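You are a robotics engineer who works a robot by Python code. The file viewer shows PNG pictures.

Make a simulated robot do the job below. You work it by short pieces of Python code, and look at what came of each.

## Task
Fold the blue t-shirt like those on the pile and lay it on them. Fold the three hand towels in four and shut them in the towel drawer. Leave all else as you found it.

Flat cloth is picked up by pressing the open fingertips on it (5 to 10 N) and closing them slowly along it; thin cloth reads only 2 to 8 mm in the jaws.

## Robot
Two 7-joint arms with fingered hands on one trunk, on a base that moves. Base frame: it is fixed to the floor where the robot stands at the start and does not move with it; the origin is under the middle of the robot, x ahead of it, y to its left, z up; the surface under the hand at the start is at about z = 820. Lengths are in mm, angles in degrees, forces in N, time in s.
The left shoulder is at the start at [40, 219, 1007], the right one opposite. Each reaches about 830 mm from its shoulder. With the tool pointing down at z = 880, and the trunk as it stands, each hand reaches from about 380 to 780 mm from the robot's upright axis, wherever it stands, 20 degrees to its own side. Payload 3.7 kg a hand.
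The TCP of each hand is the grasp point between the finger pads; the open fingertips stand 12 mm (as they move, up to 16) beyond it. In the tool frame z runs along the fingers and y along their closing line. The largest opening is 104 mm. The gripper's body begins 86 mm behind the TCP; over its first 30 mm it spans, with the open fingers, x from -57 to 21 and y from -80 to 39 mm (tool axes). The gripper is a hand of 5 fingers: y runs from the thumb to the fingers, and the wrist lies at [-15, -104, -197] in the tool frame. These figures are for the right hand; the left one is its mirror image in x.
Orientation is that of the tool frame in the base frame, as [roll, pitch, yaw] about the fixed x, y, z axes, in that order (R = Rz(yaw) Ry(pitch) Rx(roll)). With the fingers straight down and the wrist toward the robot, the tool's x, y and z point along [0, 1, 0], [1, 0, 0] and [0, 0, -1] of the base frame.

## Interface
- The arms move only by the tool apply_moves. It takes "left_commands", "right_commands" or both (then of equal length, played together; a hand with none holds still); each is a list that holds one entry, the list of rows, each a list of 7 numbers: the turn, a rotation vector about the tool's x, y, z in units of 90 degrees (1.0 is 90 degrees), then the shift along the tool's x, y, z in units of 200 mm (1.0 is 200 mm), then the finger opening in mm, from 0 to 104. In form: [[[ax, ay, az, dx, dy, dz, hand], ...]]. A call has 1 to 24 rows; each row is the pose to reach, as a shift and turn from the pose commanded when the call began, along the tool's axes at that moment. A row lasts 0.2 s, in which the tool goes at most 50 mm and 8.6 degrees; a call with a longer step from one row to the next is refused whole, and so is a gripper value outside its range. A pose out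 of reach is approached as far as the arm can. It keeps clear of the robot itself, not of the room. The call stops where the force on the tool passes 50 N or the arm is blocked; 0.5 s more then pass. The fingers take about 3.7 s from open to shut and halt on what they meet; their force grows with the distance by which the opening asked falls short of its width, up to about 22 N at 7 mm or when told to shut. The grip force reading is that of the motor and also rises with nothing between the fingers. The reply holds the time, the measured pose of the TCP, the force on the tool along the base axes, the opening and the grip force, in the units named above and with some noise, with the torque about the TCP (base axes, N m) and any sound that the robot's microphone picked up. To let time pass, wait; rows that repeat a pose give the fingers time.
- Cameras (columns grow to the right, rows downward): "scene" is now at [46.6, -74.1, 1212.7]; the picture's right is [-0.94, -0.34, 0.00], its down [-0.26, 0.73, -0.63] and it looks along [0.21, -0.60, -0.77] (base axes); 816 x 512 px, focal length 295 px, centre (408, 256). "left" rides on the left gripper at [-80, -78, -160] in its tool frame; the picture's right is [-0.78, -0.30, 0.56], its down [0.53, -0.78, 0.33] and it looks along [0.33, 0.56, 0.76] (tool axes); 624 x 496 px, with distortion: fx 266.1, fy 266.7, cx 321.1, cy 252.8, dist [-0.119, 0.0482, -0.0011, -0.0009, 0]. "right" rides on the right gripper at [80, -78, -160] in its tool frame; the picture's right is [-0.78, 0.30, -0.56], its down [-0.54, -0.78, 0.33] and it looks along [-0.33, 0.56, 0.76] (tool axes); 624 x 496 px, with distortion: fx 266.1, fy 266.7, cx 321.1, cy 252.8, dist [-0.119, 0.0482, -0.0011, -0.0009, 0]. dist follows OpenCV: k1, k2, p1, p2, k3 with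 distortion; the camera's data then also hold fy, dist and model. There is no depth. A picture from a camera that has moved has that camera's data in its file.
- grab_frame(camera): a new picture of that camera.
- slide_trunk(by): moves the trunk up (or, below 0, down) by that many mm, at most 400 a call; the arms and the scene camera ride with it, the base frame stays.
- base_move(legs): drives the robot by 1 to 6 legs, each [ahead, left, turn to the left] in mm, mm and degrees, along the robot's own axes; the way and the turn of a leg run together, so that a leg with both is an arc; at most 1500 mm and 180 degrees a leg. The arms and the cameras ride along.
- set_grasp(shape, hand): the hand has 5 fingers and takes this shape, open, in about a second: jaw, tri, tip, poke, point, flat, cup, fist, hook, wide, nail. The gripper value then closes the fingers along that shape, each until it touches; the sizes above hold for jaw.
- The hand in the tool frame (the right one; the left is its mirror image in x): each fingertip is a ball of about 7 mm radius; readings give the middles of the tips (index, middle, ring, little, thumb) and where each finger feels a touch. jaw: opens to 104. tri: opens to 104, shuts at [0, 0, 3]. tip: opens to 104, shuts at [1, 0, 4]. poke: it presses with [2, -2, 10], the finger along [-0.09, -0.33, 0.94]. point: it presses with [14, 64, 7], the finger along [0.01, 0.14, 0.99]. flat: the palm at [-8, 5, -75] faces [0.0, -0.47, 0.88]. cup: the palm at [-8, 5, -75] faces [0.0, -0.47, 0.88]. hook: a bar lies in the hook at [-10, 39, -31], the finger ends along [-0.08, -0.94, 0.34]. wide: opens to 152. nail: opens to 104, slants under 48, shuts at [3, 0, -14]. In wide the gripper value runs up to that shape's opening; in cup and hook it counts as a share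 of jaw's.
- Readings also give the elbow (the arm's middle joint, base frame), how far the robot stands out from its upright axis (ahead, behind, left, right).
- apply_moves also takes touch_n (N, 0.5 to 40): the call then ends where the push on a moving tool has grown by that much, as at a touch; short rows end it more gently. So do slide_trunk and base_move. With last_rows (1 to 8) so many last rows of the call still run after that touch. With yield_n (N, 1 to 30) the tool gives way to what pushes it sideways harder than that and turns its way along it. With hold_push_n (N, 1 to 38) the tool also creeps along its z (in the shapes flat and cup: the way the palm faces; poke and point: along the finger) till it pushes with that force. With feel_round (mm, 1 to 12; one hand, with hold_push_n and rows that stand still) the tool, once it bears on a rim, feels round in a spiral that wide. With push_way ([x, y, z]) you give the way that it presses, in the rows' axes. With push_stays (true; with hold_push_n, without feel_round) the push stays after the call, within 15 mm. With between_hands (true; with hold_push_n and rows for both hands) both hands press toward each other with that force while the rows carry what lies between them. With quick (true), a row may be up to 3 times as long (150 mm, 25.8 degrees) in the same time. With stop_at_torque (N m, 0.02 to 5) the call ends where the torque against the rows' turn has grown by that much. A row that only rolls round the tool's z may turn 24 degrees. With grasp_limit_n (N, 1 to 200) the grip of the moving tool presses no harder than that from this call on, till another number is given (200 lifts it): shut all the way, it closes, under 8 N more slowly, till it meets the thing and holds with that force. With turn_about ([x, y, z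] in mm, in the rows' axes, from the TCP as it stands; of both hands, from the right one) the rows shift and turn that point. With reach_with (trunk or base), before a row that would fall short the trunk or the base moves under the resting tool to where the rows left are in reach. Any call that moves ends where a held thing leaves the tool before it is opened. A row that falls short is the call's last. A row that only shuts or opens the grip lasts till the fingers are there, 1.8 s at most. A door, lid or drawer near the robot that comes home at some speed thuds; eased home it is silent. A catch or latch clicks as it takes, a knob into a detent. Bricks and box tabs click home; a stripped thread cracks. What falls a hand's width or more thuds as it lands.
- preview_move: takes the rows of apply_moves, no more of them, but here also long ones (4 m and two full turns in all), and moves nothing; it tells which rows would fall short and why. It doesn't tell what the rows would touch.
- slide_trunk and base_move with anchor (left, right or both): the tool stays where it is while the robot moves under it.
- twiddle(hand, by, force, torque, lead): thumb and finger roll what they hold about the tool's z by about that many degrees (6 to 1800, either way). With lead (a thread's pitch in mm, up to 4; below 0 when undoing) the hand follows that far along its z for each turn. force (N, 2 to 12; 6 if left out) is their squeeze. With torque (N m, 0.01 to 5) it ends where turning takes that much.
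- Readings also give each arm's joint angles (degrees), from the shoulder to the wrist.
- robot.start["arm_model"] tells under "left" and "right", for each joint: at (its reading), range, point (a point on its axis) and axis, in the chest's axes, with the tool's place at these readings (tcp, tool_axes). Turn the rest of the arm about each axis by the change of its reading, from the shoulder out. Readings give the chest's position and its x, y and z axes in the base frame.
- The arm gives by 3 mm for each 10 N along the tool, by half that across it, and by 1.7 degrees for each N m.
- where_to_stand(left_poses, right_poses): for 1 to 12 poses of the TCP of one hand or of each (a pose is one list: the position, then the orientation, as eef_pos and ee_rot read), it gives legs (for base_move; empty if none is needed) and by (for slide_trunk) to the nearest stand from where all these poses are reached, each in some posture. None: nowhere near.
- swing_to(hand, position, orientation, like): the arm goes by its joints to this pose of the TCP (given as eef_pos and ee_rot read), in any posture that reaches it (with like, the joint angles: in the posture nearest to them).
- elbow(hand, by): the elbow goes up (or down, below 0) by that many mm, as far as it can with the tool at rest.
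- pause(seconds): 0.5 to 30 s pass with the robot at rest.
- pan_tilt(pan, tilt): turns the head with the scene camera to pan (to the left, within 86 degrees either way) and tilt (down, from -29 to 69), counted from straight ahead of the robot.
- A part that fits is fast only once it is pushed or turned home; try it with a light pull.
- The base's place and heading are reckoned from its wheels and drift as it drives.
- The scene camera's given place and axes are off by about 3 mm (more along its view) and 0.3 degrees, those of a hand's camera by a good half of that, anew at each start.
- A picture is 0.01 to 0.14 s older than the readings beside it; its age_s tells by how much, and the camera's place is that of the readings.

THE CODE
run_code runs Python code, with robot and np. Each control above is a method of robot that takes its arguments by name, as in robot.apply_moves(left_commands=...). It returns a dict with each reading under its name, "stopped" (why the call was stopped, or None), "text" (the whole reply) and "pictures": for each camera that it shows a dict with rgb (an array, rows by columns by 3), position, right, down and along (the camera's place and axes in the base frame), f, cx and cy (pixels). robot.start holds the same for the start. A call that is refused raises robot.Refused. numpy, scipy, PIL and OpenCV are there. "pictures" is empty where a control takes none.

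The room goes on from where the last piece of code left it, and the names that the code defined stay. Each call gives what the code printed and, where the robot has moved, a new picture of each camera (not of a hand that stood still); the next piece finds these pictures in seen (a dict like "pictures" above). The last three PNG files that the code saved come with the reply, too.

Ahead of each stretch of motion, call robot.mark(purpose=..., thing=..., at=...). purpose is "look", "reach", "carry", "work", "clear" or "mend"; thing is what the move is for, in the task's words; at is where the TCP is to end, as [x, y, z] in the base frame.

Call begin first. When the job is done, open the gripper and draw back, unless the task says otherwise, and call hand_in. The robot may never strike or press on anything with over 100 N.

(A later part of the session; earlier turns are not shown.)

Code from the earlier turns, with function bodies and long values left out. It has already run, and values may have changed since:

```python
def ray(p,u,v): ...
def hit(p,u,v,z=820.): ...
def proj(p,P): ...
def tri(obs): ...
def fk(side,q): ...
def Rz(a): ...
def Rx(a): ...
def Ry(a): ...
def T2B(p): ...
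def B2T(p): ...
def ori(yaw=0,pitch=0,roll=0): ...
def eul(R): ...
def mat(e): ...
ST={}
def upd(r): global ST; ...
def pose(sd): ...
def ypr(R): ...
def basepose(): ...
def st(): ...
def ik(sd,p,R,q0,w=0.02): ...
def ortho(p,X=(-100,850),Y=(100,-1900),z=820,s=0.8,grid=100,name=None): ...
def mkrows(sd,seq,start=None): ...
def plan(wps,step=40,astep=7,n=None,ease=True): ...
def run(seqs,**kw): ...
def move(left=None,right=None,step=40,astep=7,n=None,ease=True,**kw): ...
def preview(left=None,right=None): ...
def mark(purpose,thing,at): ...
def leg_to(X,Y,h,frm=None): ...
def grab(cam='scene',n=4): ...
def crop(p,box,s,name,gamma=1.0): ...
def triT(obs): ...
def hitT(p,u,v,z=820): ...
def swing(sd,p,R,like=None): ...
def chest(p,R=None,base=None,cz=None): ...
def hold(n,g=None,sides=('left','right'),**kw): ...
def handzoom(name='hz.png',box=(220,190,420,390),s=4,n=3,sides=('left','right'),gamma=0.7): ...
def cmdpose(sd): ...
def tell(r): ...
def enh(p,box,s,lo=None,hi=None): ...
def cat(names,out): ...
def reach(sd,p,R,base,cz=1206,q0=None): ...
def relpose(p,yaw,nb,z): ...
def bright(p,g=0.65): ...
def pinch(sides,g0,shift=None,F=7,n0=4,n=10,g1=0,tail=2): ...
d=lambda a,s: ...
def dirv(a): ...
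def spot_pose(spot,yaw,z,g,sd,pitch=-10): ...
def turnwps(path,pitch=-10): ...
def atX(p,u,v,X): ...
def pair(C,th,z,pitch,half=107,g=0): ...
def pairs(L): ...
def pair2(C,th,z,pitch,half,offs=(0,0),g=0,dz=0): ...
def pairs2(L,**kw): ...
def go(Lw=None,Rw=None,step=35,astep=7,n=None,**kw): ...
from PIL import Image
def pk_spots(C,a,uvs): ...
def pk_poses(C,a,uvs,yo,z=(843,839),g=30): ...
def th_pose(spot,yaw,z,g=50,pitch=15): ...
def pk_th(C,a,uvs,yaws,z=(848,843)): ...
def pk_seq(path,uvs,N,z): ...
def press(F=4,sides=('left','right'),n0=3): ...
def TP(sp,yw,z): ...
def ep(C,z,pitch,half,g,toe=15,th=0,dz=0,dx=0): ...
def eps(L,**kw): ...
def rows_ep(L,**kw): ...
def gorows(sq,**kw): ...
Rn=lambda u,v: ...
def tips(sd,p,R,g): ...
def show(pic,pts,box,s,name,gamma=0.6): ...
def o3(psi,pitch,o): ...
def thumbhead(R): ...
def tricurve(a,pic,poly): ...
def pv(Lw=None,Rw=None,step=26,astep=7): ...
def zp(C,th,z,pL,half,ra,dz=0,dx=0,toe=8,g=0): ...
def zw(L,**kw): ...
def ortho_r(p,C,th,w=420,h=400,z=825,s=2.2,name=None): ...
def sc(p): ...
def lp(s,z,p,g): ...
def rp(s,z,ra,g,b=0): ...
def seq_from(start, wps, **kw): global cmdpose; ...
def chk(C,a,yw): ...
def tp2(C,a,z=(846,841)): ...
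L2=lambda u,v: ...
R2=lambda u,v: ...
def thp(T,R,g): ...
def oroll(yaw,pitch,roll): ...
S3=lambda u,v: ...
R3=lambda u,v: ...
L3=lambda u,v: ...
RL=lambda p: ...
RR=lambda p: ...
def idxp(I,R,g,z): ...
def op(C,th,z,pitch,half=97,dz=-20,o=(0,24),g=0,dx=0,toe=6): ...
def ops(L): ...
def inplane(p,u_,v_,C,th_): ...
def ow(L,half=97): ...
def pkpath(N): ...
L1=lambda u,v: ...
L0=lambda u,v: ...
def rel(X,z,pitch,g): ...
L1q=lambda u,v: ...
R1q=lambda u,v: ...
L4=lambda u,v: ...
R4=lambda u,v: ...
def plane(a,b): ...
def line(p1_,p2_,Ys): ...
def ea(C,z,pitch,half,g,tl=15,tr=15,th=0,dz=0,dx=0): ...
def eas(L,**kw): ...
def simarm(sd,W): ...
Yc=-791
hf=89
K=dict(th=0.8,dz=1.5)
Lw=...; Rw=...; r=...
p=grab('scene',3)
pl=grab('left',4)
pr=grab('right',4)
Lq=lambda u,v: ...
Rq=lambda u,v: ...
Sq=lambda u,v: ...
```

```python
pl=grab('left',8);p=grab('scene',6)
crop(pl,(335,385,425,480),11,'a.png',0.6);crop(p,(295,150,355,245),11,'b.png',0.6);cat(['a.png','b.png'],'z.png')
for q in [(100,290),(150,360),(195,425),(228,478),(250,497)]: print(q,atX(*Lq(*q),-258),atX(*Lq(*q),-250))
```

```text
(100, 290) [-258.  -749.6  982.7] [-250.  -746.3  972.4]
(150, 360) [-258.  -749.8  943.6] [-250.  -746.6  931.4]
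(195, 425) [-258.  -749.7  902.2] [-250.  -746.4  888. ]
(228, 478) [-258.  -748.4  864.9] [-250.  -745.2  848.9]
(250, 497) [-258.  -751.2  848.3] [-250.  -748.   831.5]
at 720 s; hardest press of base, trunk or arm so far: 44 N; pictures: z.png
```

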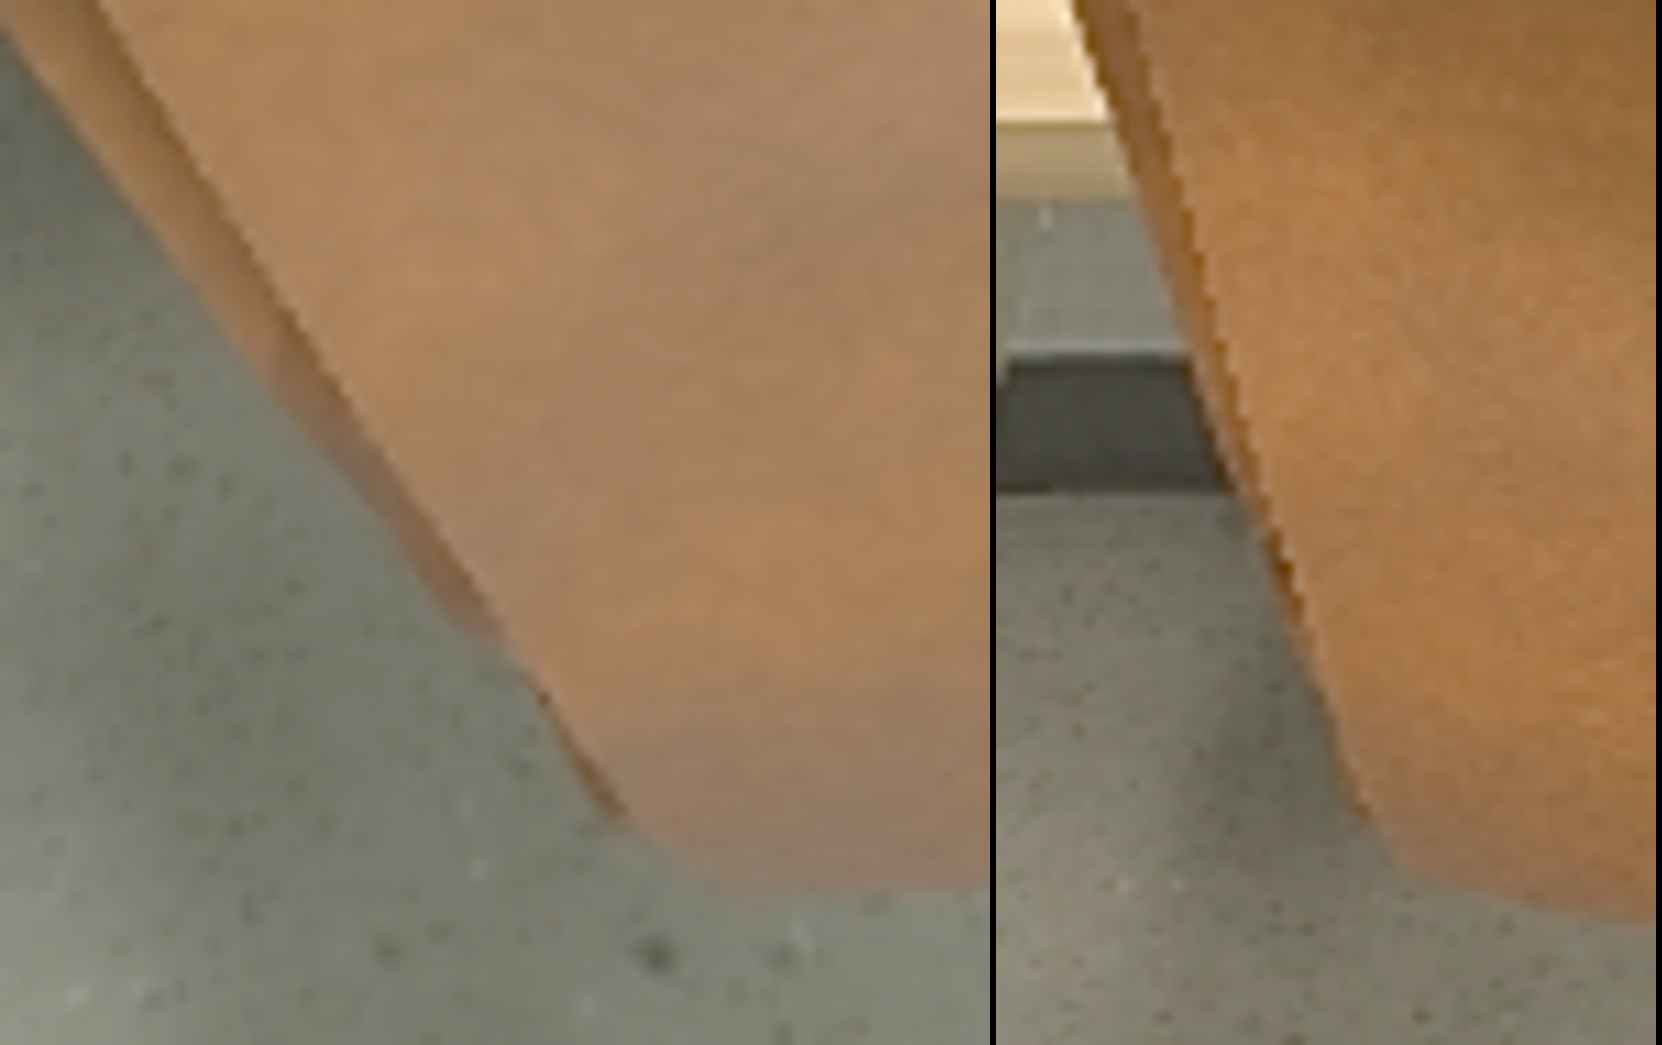

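```python
mark('carry','orange hand towel',(-259,-192,1091))
r=upd(robot.base_move(legs=[leg_to(-767,-337,0)])); tell(r); st()
p=grab('scene',3); Image.fromarray(p['rgb']).resize((1632,1024),Image.BICUBIC).save('s.png')
```

```text
>> hardest press of base, trunk or arm so far: 44 N / stops so far: 1
t 723.2 stop None base [-760.2 -357.8    0.1] chest z 1118.3
  left [-254.7 -219.  1093.9] [ -0.1  34.2 -14.8] F [ 0.1 -0.6 -0.9] w 0.0 gf 22.0 jaw q [57, 40, -34, 133, 30, -86, 58] elb [-503.6   62.9  998.8]
  right [-253.5 -400.1 1090.1] [ 0.  34.  15.1] F [ 0.2  0.3 -0.6] w 0.0 gf 22.1 jaw q [77, 33, -60, 128, 25, -89, 77] elb [-448.9 -732.  1065.9]
at 724 s; hardest press of base, trunk or arm so far: 44 N; pictures: scene, right, left, s.png
```

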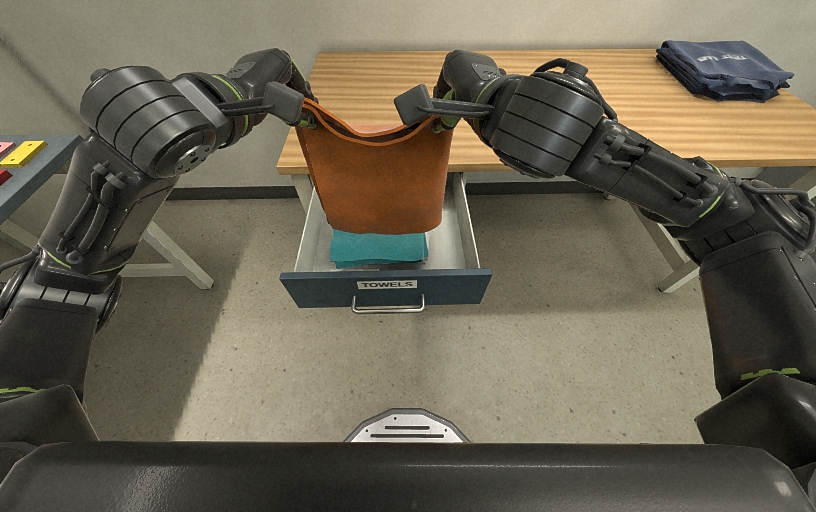

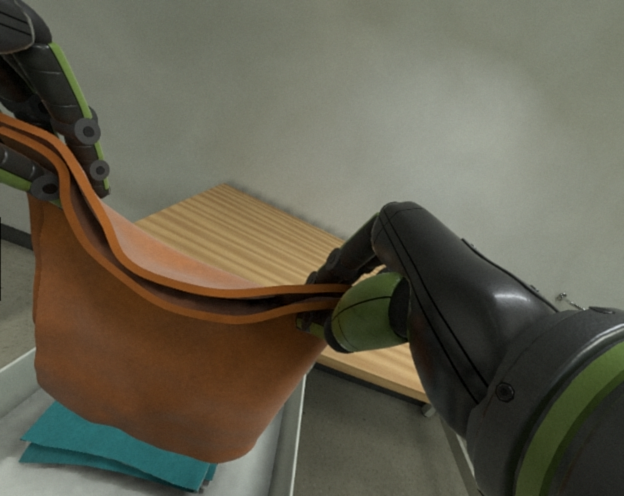

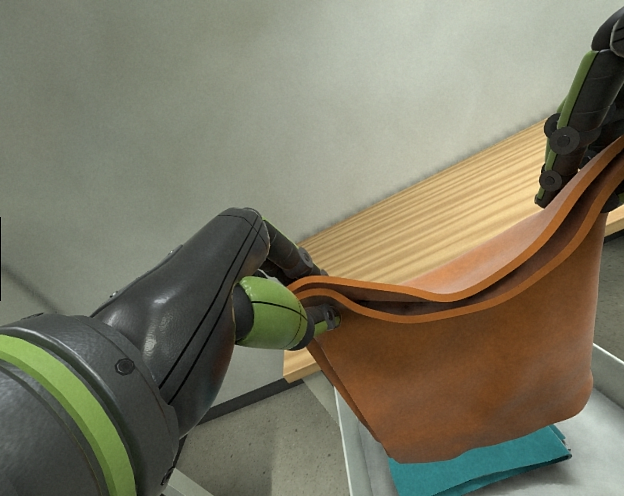

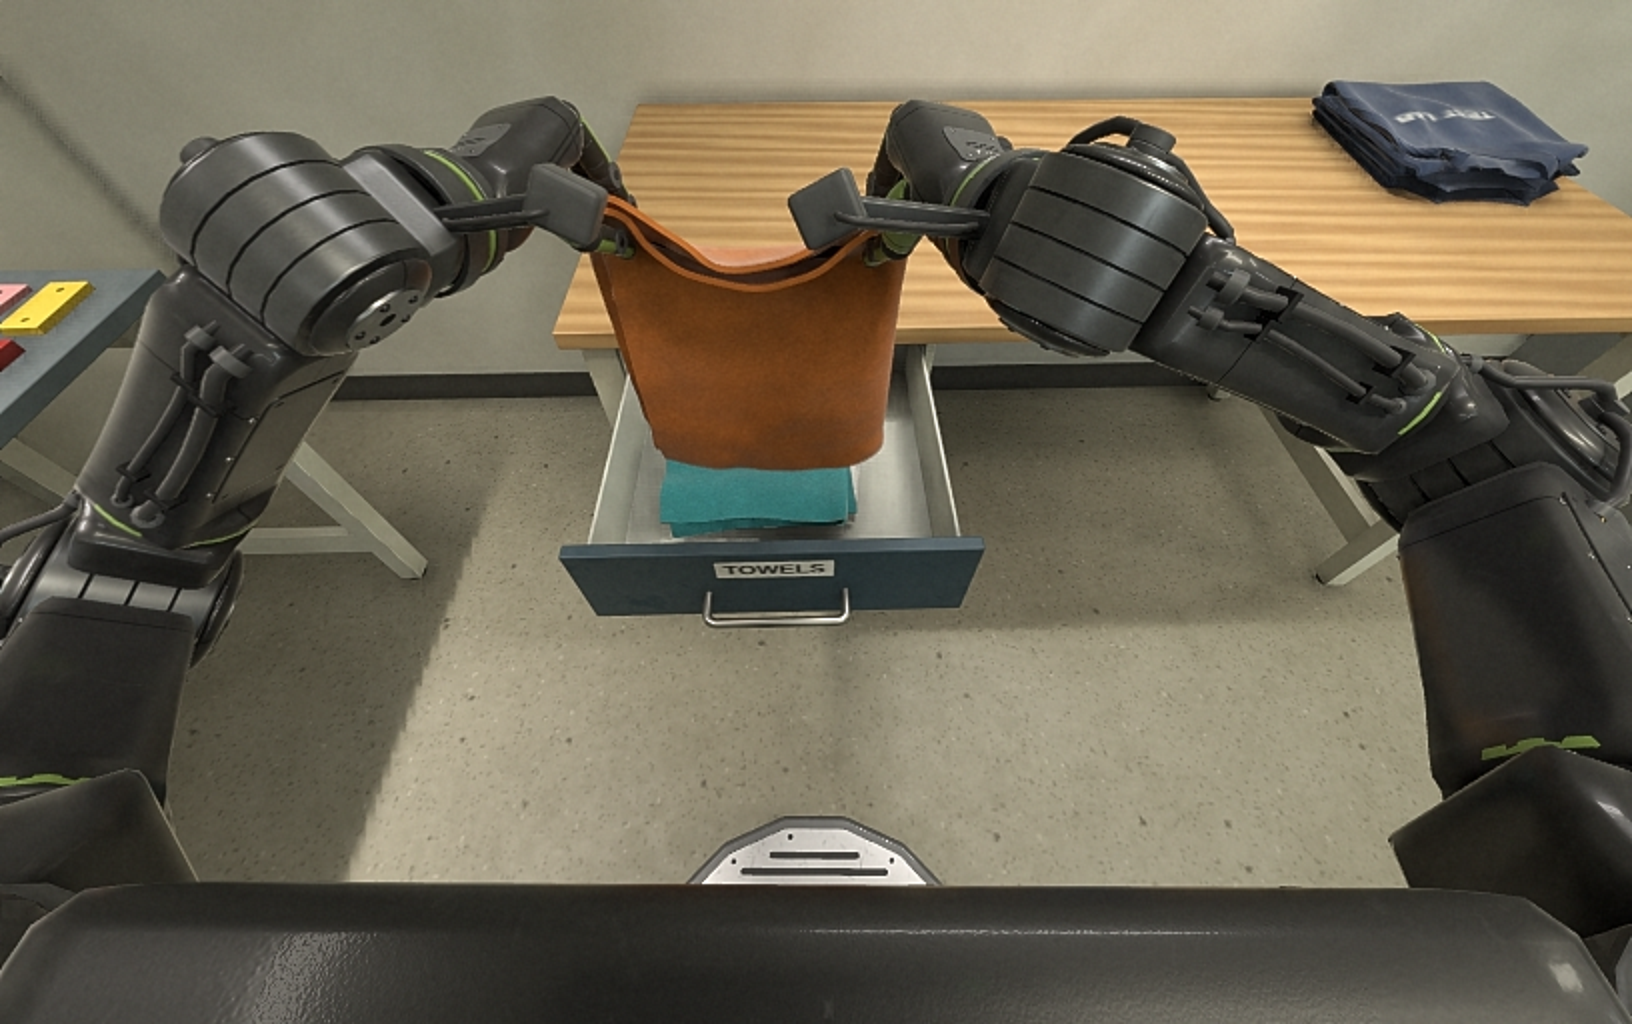

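```python
p=grab('scene',4);pl=grab('left',4);pr=grab('right',4)
crop(pl,(380,400,600,496),4.4,'a.png',0.7);crop(pr,(10,400,230,496),4.4,'b.png',0.6);cat(['a.png','b.png'],'z.png')
crop(p,(270,215,500,290),8,'s.png',0.7)
print('front top inner',hitT(p,281,272.8,789),hitT(p,491,268.5,789),'table edge',hitT(p,277,166,821),hitT(p,470,163.5,821))
```

```text
front top inner [-324.3  -82.1  789. ] [-311.7 -532.   789. ] table edge [ -5.3  -0.8 821. ] [   7.4 -519.6  821. ]
at 724 s; hardest press of base, trunk or arm so far: 44 N; pictures: z.png, s.png
```

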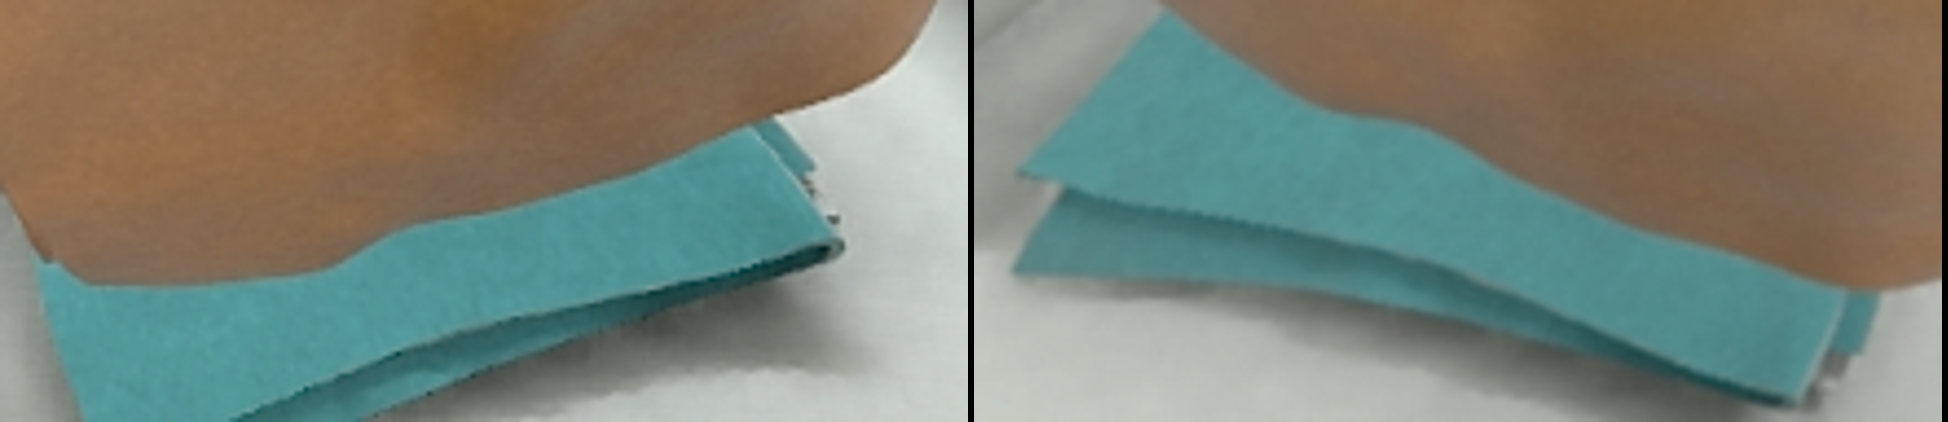

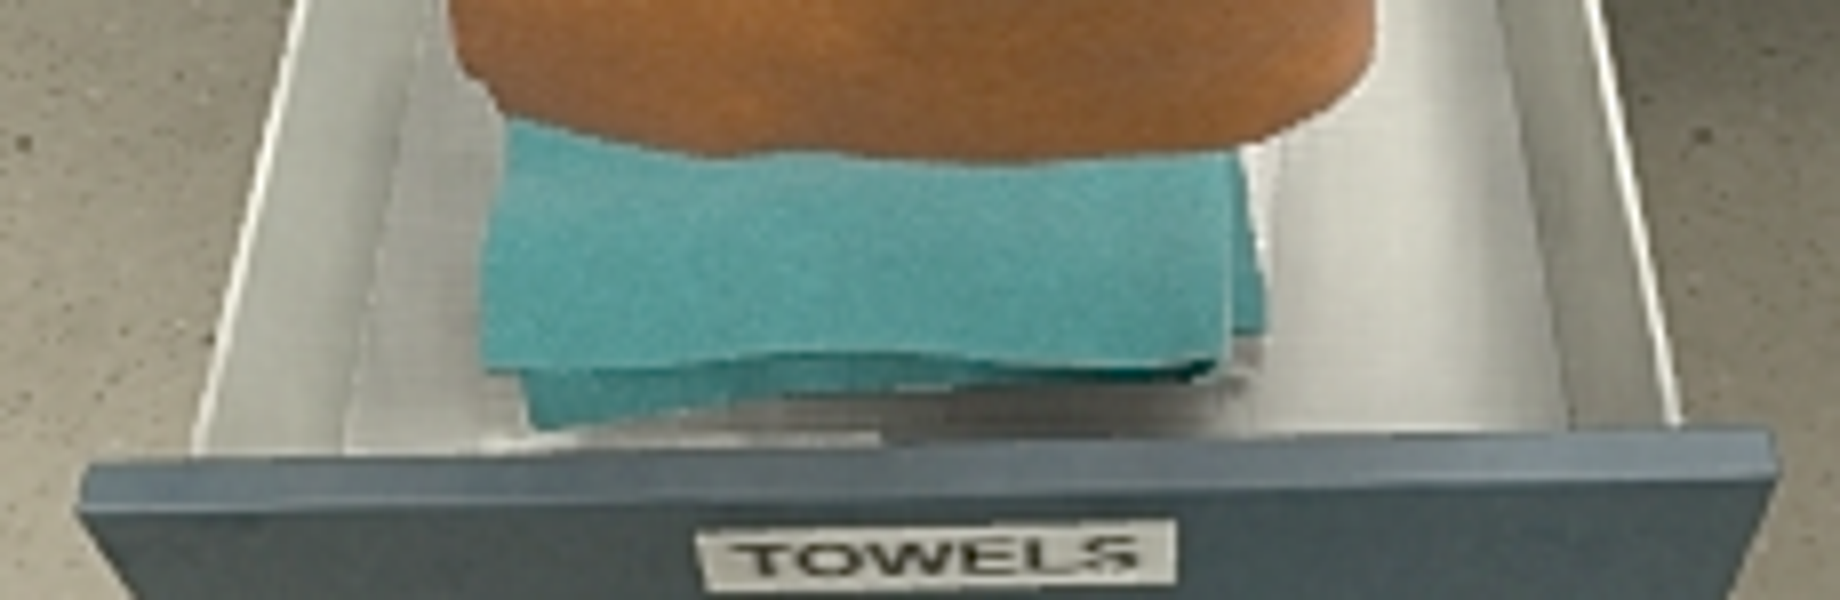

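```python
Lq=lambda u,v:(pl,380+u/4.4-.5,400+v/4.4-.5); Rq=lambda u,v:(pr,10+(u-974)/4.4-.5,400+v/4.4-.5); Sq=lambda u,v:(p,270+u/8-.5,215+v/8-.5)
print('top left',triT([Rq(1020,175),Sq(487,372)]))
print('2nd left',triT([Rq(1013,273),Sq(535,430)]))
print('top right',triT([Lq(838,243),Rq(1800,400)]),triT([Lq(838,243),Rq(1800,400),Sq(1226,365)]))
print('low right',triT([Lq(815,168),Rq(1862,352)]),triT([Lq(815,168),Rq(1862,352),Sq(1267,335)]))
print('top mid',triT([Lq(450,330),Rq(1430,258)]),triT([Lq(450,330),Rq(1430,258),Sq(850,350)]))
for z in (690,705): print(z,[hitT(*Sq(*q),z) for q in [(487,372),(535,430),(850,350),(850,392),(1226,365),(1267,335)]])
print('orange notch',triT([Lq(420,228),Rq(1400,122),Sq(810,150)]),'left',triT([Lq(80,285),Rq(1150,0)]))
```

```text
top left (array([-225.5, -153. ,  690.5]), array([2.2, 2.2]))
2nd left (array([-237.9, -167.8,  675.2]), array([2.5, 2.5]))
top right (array([-233.2, -394.8,  705.1]), array([0.5, 0.5])) (array([-236.5, -392.1,  713.5]), array([0.4, 2.1, 2.3]))
low right (array([-211.2, -409.3,  691.9]), array([0.5, 0.5])) (array([-214.6, -406.6,  699.7]), array([0.4, 2.1, 2.3]))
top mid (array([-243.6, -278.2,  746.4]), array([0.1, 0.1])) (array([-236.9, -275.5,  725.5]), array([3.9, 1.8, 3.7]))
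690 [array([-224. , -150.6,  690. ]), array([-246.5, -169.6,  690. ]), array([-214.7, -268.2,  690. ]), array([-231.4, -269.3,  690. ]), array([-220.3, -391.3,  690. ]), array([-208.2, -405.1,  690. ])]
705 [array([-234.5, -155.5,  705. ]), array([-256.5, -174. ,  705. ]), array([-225.4, -270.3,  705. ]), array([-241.7, -271.4,  705. ]), array([-230.9, -390.4,  705. ]), array([-219. , -403.9,  705. ])]
orange notch (array([-266.2, -276.1,  854.3]), array([1.9, 2.2, 1.9])) left (array([-225.5, -183.1,  791.7]), array([2.3, 2.3]))
at 724 s; hardest press of base, trunk or arm so far: 44 N; pictures: none, as the robot has not moved
```

```python
Yc=-279;hf=92.5
K=dict(th=1.2,dz=1.5)
mark('carry','orange hand towel',(-276,Yc+hf,946))
Lw,Rw=eps([((-272,Yc-4),1025,22,92,0),((-276,Yc),946,10,hf,0)],**K)
r=go(Lw,Rw,step=22); st()
p=grab('scene',3);pl=grab('left',3);pr=grab('right',3)
crop(pl,(330,290,624,440),3.3,'a.png',0.6);crop(pr,(20,290,314,440),3.3,'b.png',0.5);cat(['a.png','b.png'],'z.png')
crop(p,(305,210,450,285),10,'s.png',0.7)
```

```text
>> hardest press of base, trunk or arm so far: 44 N / stops so far: 1
t 727.3 stop None base [-760.2 -357.8    0.1] chest z 1118.0
  left [-278.1 -184.6  946.8] [  1.1   9.8 -15.3] F [-0.1 -1.4 -0.8] w 0.0 gf 22.7 jaw q [42, 47, -33, 128, 41, -84, 58] elb [-556.2   87.2  963. ]
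  right [-274.5 -370.9  944.8] [ 1.2 10.  15. ] F [-0.2  1.8  0. ] w 0.0 gf 21.7 jaw q [66, 29, -64, 121, 33, -88, 79] elb [-455.2 -711.  1007.9]
at 728 s; hardest press of base, trunk or arm so far: 44 N; pictures: scene, right, left, z.png, s.png
```

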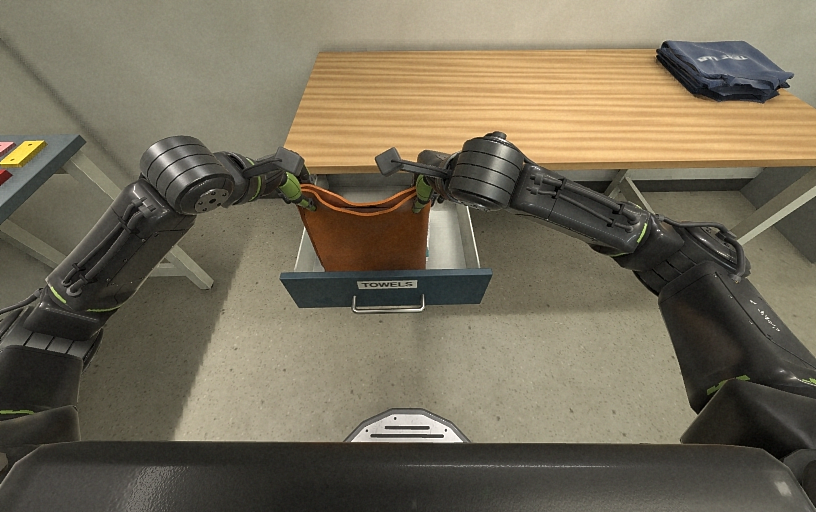

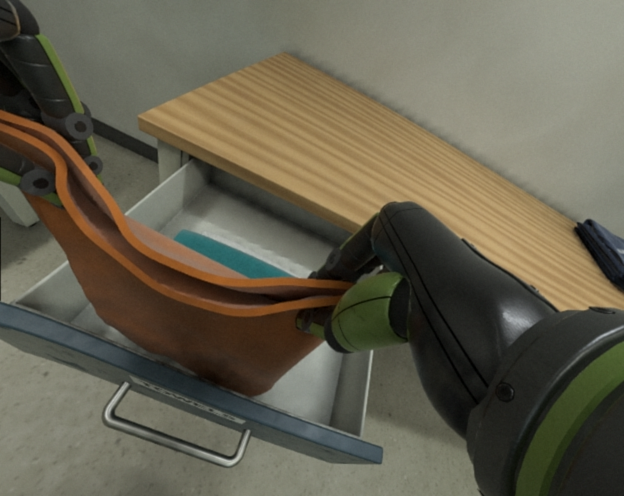

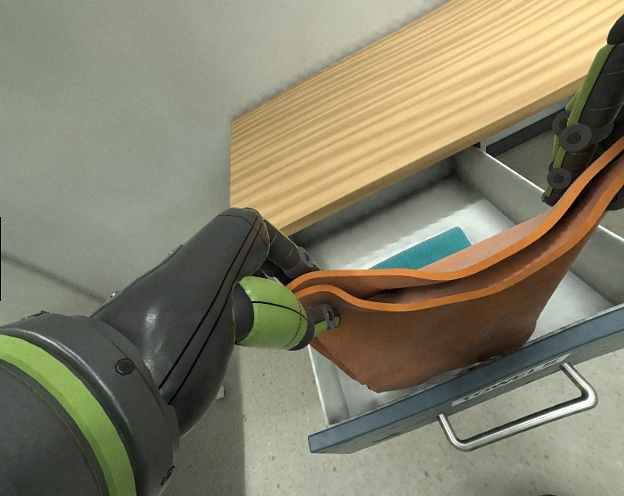

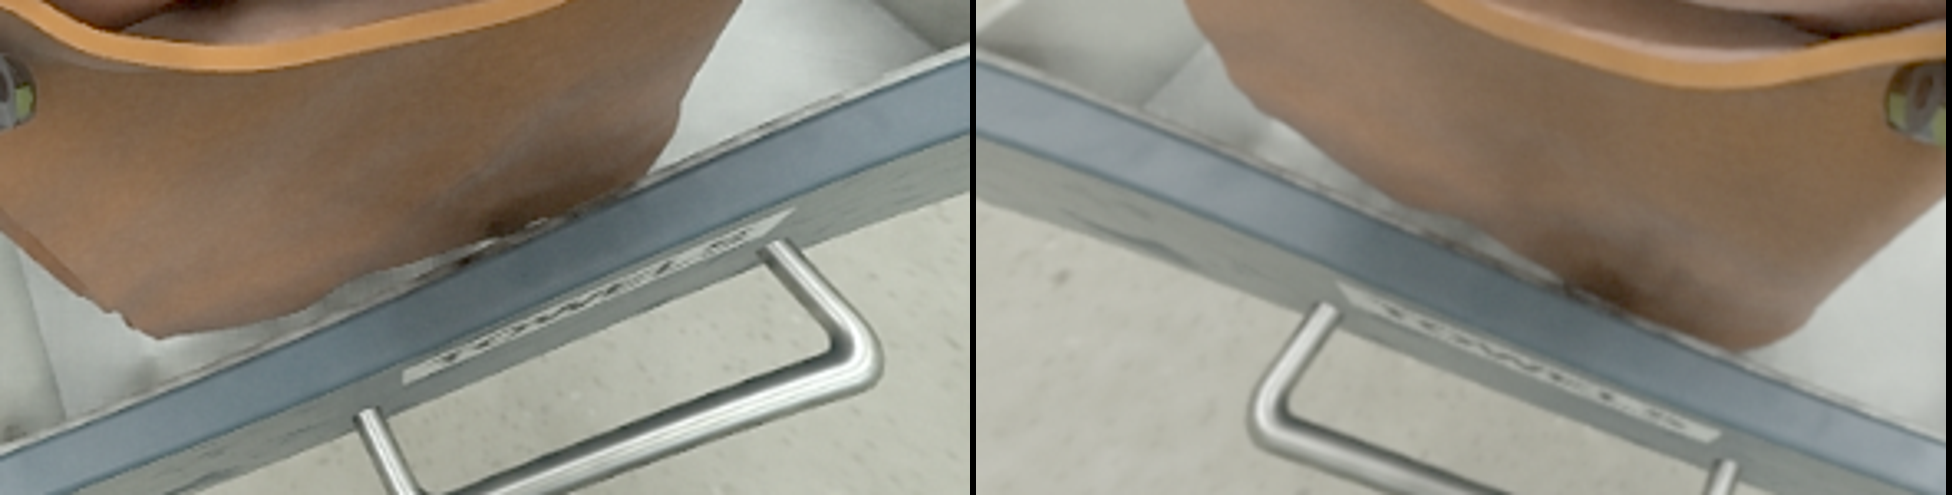

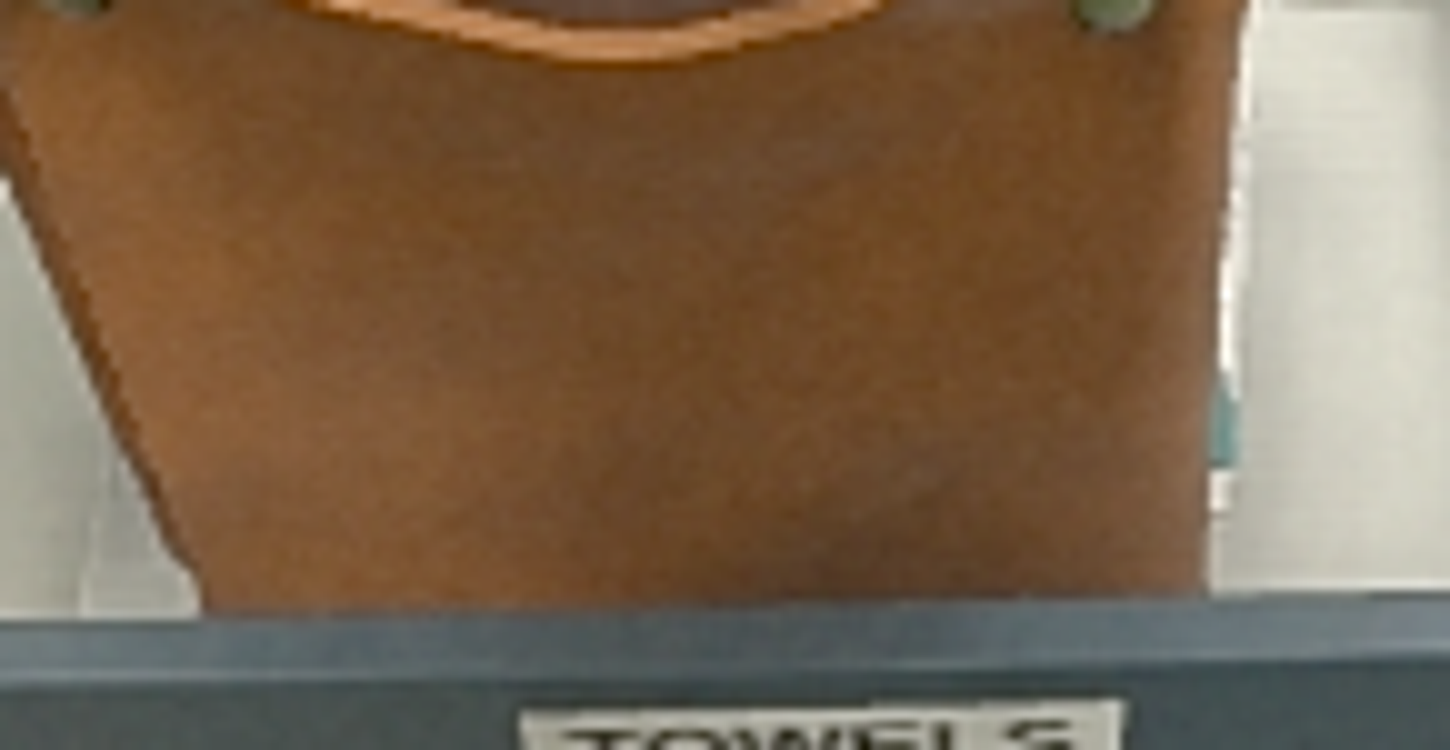

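```python
pl=grab('left',4);pr=grab('right',4)
Lq=lambda u,v:(pl,330+u/3.3-.5,290+v/3.3-.5); Rq=lambda u,v:(pr,20+(u-976)/3.3-.5,290+v/3.3-.5)
eR=[Rq(*q) for q in [(1230,80),(1265,115),(1330,160),(1400,203),(1470,225),(1520,255),(1570,285),(1650,312),(1730,349),(1780,340),(1815,315)]]
for q in [(160,339),(230,328),(290,315),(370,275),(430,255),(490,237),(545,220),(645,172)]: print(q,tricurve(Lq(*q),pr,eR))
print('BL',triT([Lq(160,339),Rq(1268,118)]),'notch',triT([Lq(370,275),Rq(1470,225)]),'R',triT([Lq(680,105),Rq(1815,315)]))
crop(pl,(340,320,550,400),4.6,'a.png',0.5);crop(pr,(80,300,290,405),4.6,'b.png',0.45);cat(['a.png','b.png'],'z.png')
```

```text
(160, 339) (array([-289.2, -166.5,  706.5]), np.float64(0.0))
(230, 328) (array([-285.8, -192.9,  665. ]), np.float64(0.0))
(290, 315) (array([  188.6,  -203. , -1594.1]), np.float64(0.0))
(370, 275) (array([-319.2, -247.8,  814.6]), np.float64(0.0))
(430, 255) (array([-324.2, -263.5,  832.9]), np.float64(0.0))
(490, 237) (array([-300.8, -304.4,  714.9]), np.float64(0.2))
(545, 220) (array([-314.7, -309.6,  777.6]), np.float64(1.8))
(645, 172) (array([-330.2, -316.1,  856.1]), np.float64(0.2))
BL (array([-289.3, -166.5,  706.1]), array([0.1, 0.1])) notch (array([-294.3, -256.9,  705. ]), array([0.8, 0.8])) R (array([-275.8, -401.1,  704.9]), array([4.7, 4.7]))
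at 728 s; hardest press of base, trunk or arm so far: 44 N; pictures: z.png
```

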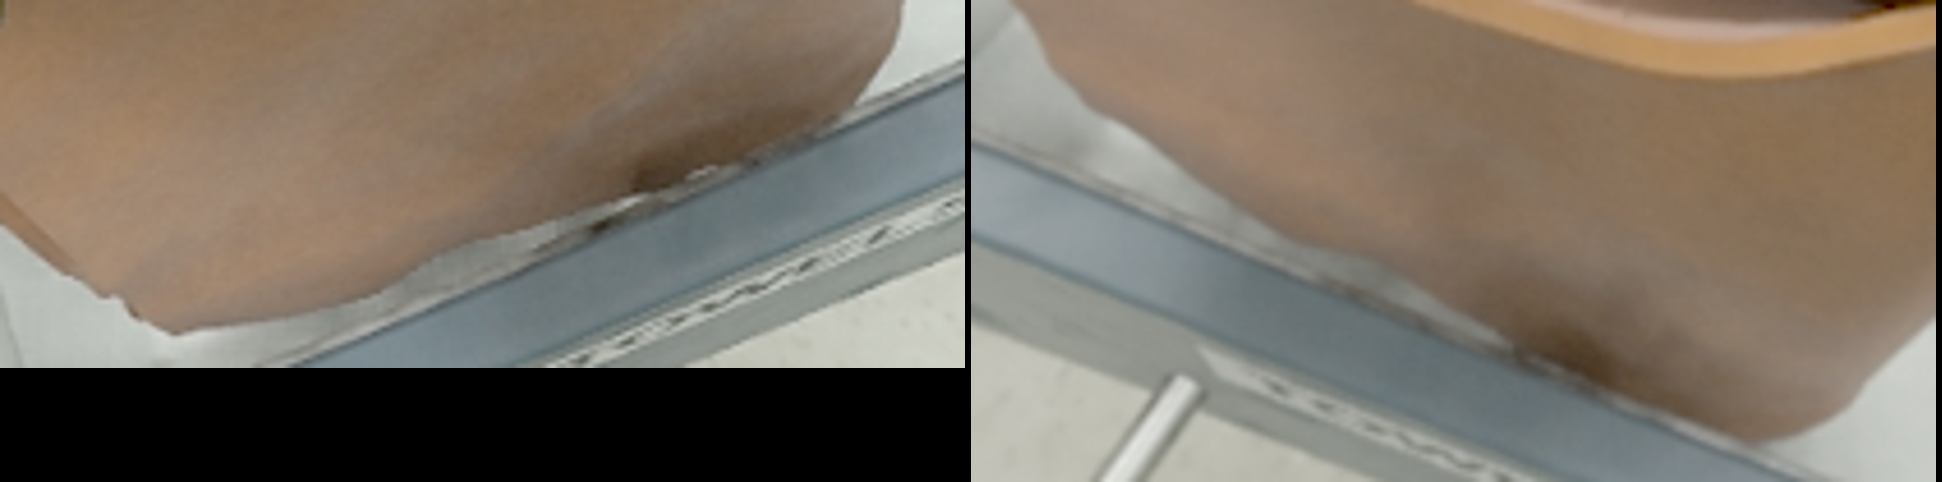

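```python
mark('work','orange hand towel',(-165,Yc+hf,929))
Lw,Rw=eps([((-258,Yc),931,10,hf,0),((-215,Yc),926,10,hf,0),((-165,Yc),928,11,hf,0)],th=1.2,dz=0.5)
r=go(Lw,Rw,step=18); st()
p=grab('scene',3);pl=grab('left',4);pr=grab('right',4)
crop(pl,(330,300,624,470),3.3,'a.png',0.6);crop(pr,(20,300,314,470),3.3,'b.png',0.5);cat(['a.png','b.png'],'z.png')
crop(p,(305,200,450,280),10,'s.png',0.7)
```

```text
>> hardest press of base, trunk or arm so far: 44 N / stops so far: 1
t 730.1 stop None base [-760.2 -357.8    0.1] chest z 1118.6
  left [-166.4 -187.3  928.9] [  1.2  11.  -14.5] F [-0.8 -0.6 -1. ] w 0.0 gf 22.3 jaw q [50, 36, -38, 103, 38, -74, 46] elb [-509.1   41.7  962.1]
  right [-162.9 -371.6  927.5] [ 1.4 10.7 14.8] F [-0.1  1.  -0.5] w 0.0 gf 21.9 jaw q [68, 24, -65, 96, 34, -72, 67] elb [-441.4 -685.9 1014.9]
at 730 s; hardest press of base, trunk or arm so far: 44 N; pictures: scene, right, left, z.png, s.png
```

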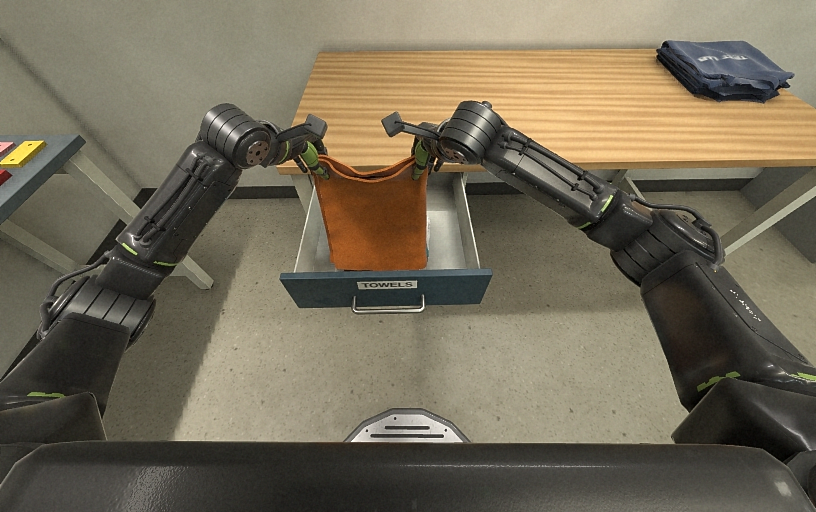

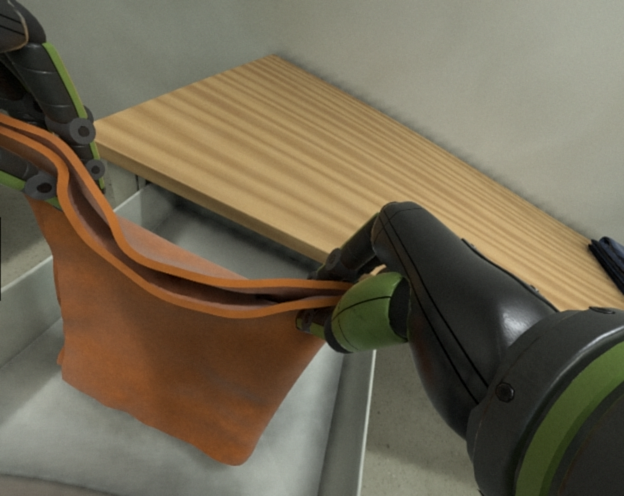

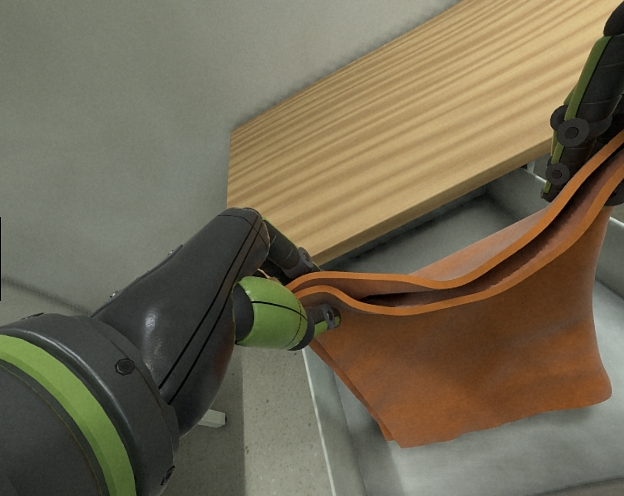

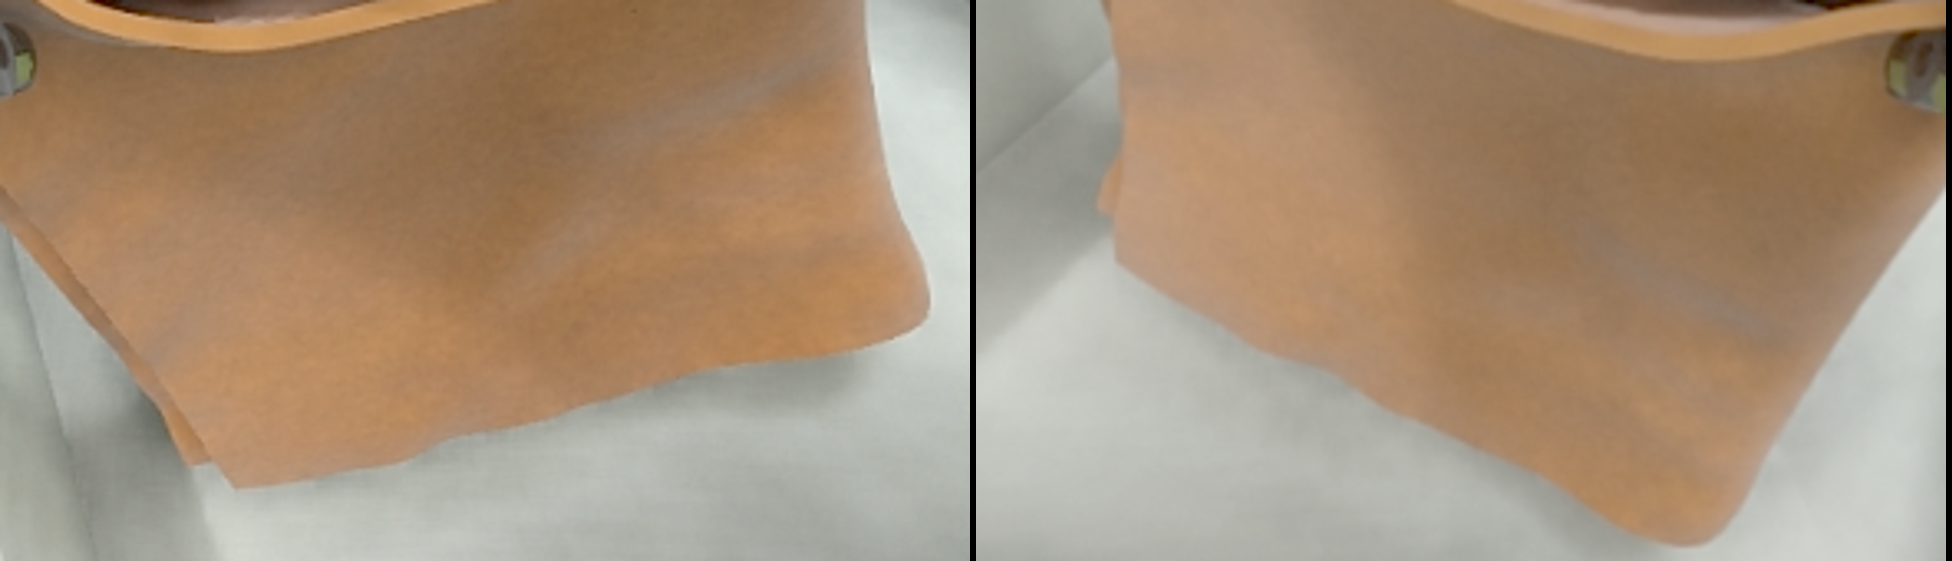

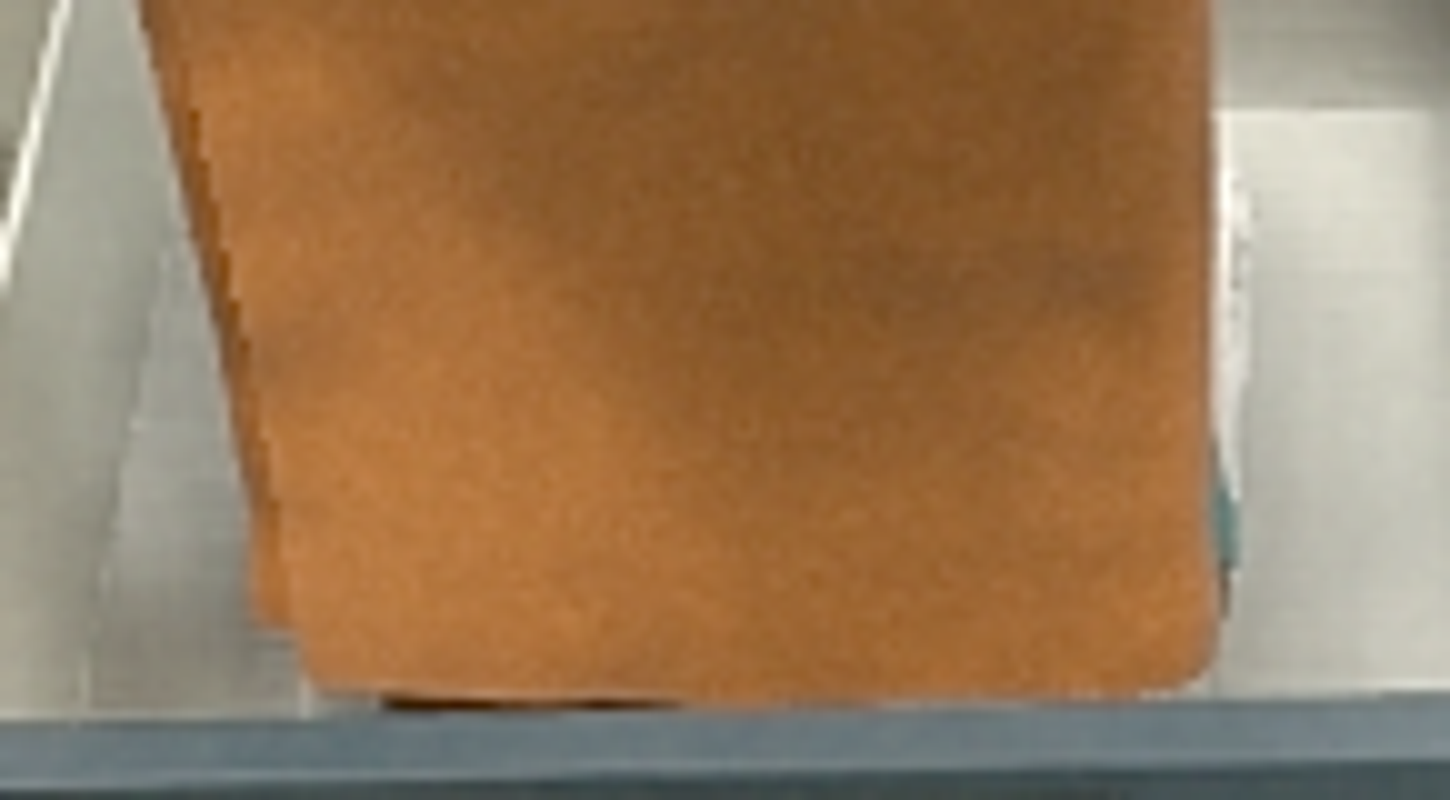

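```python
Lq=lambda u,v:(pl,330+u/3.3-.5,300+v/3.3-.5); Rq=lambda u,v:(pr,20+(u-976)/3.3-.5,300+v/3.3-.5); Sq=lambda u,v:(p,305+u/10-.5,200+v/10-.5)
print('BL',triT([Lq(236,489),Rq(1115,260)]),triT([Lq(236,489),Rq(1115,260),Sq(312,688)]))
print('BL rear',triT([Lq(190,465),Rq(1098,208)]),triT([Lq(190,465),Rq(1098,208),Sq(256,625)]))
print('notch',triT([Lq(450,440),Rq(1330,373)]))
print('BR',triT([Lq(924,322),Rq(1712,541)]),triT([Lq(924,322),Rq(1712,541),Sq(1195,675)]))
for z in (695,710): print(z,[hitT(pl,*Lq(*q)[1:],z) for q in [(310,479),(570,410),(720,366),(850,351)]])
```

```text
BL (array([-243.1, -170. ,  683.1]), array([0.4, 0.4])) (array([-243.2, -169. ,  684.7]), array([1.3, 1.6, 2.8]))
BL rear (array([-232.5, -158.1,  694.7]), array([0.1, 0.1])) (array([-232.7, -156.8,  697.4]), array([1.8, 2.3, 4. ]))
notch (array([-249.5, -250.3,  671.7]), array([0.3, 0.3]))
BR (array([-256.2, -401.3,  685.4]), array([2.2, 2.2])) (array([-256.8, -393.4,  711. ]), array([3.9, 4.1, 1.5]))
695 [array([-248.7, -198.4,  695. ]), array([-254.3, -289.8,  695. ]), array([-255.7, -339.2,  695. ]), array([-261. , -374.2,  695. ])]
710 [array([-249.7, -199.5,  710. ]), array([-255. , -287.5,  710. ]), array([-256.4, -334.9,  710. ]), array([-261.5, -368.6,  710. ])]
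at 730 s; hardest press of base, trunk or arm so far: 44 N; pictures: none, as the robot has not moved
```

```python
mark('work','orange hand towel',(-128,Yc+hf,925))
Lw,Rw=eps([((-148,Yc),934,11.5,hf,0),((-128,Yc),925,12,hf,0)],th=1.8,dz=0.5)
r=go(Lw,Rw,step=14); st()
p=grab('scene',3);pl=grab('left',4);pr=grab('right',4)
crop(pl,(330,326,624,496),3.3,'a.png',0.6);crop(pr,(20,326,314,496),3.3,'b.png',0.5);cat(['a.png','b.png'],'z.png')
crop(p,(305,200,450,280),10,'s.png',0.7)
```

```text
>> hardest press of base, trunk or arm so far: 44 N / stops so far: 1
t 731.8 stop None base [-760.2 -357.8    0.1] chest z 1118.6
  left [-131.1 -186.6  925.7] [  1.8  11.8 -15.1] F [-0.2 -0.7 -0.8] w 0.0 gf 22.2 jaw q [53, 33, -39, 94, 38, -69, 43] elb [-494.8   29.6  968. ]
  right [-124.9 -371.5  924. ] [ 1.5 12.2 14.9] F [-0.1  1.2 -0.1] w 0.0 gf 21.9 jaw q [69, 22, -65, 86, 35, -66, 63] elb [-434.6 -673.8 1019.9]
at 732 s; hardest press of base, trunk or arm so far: 44 N; pictures: scene, right, left, z.png, s.png
```

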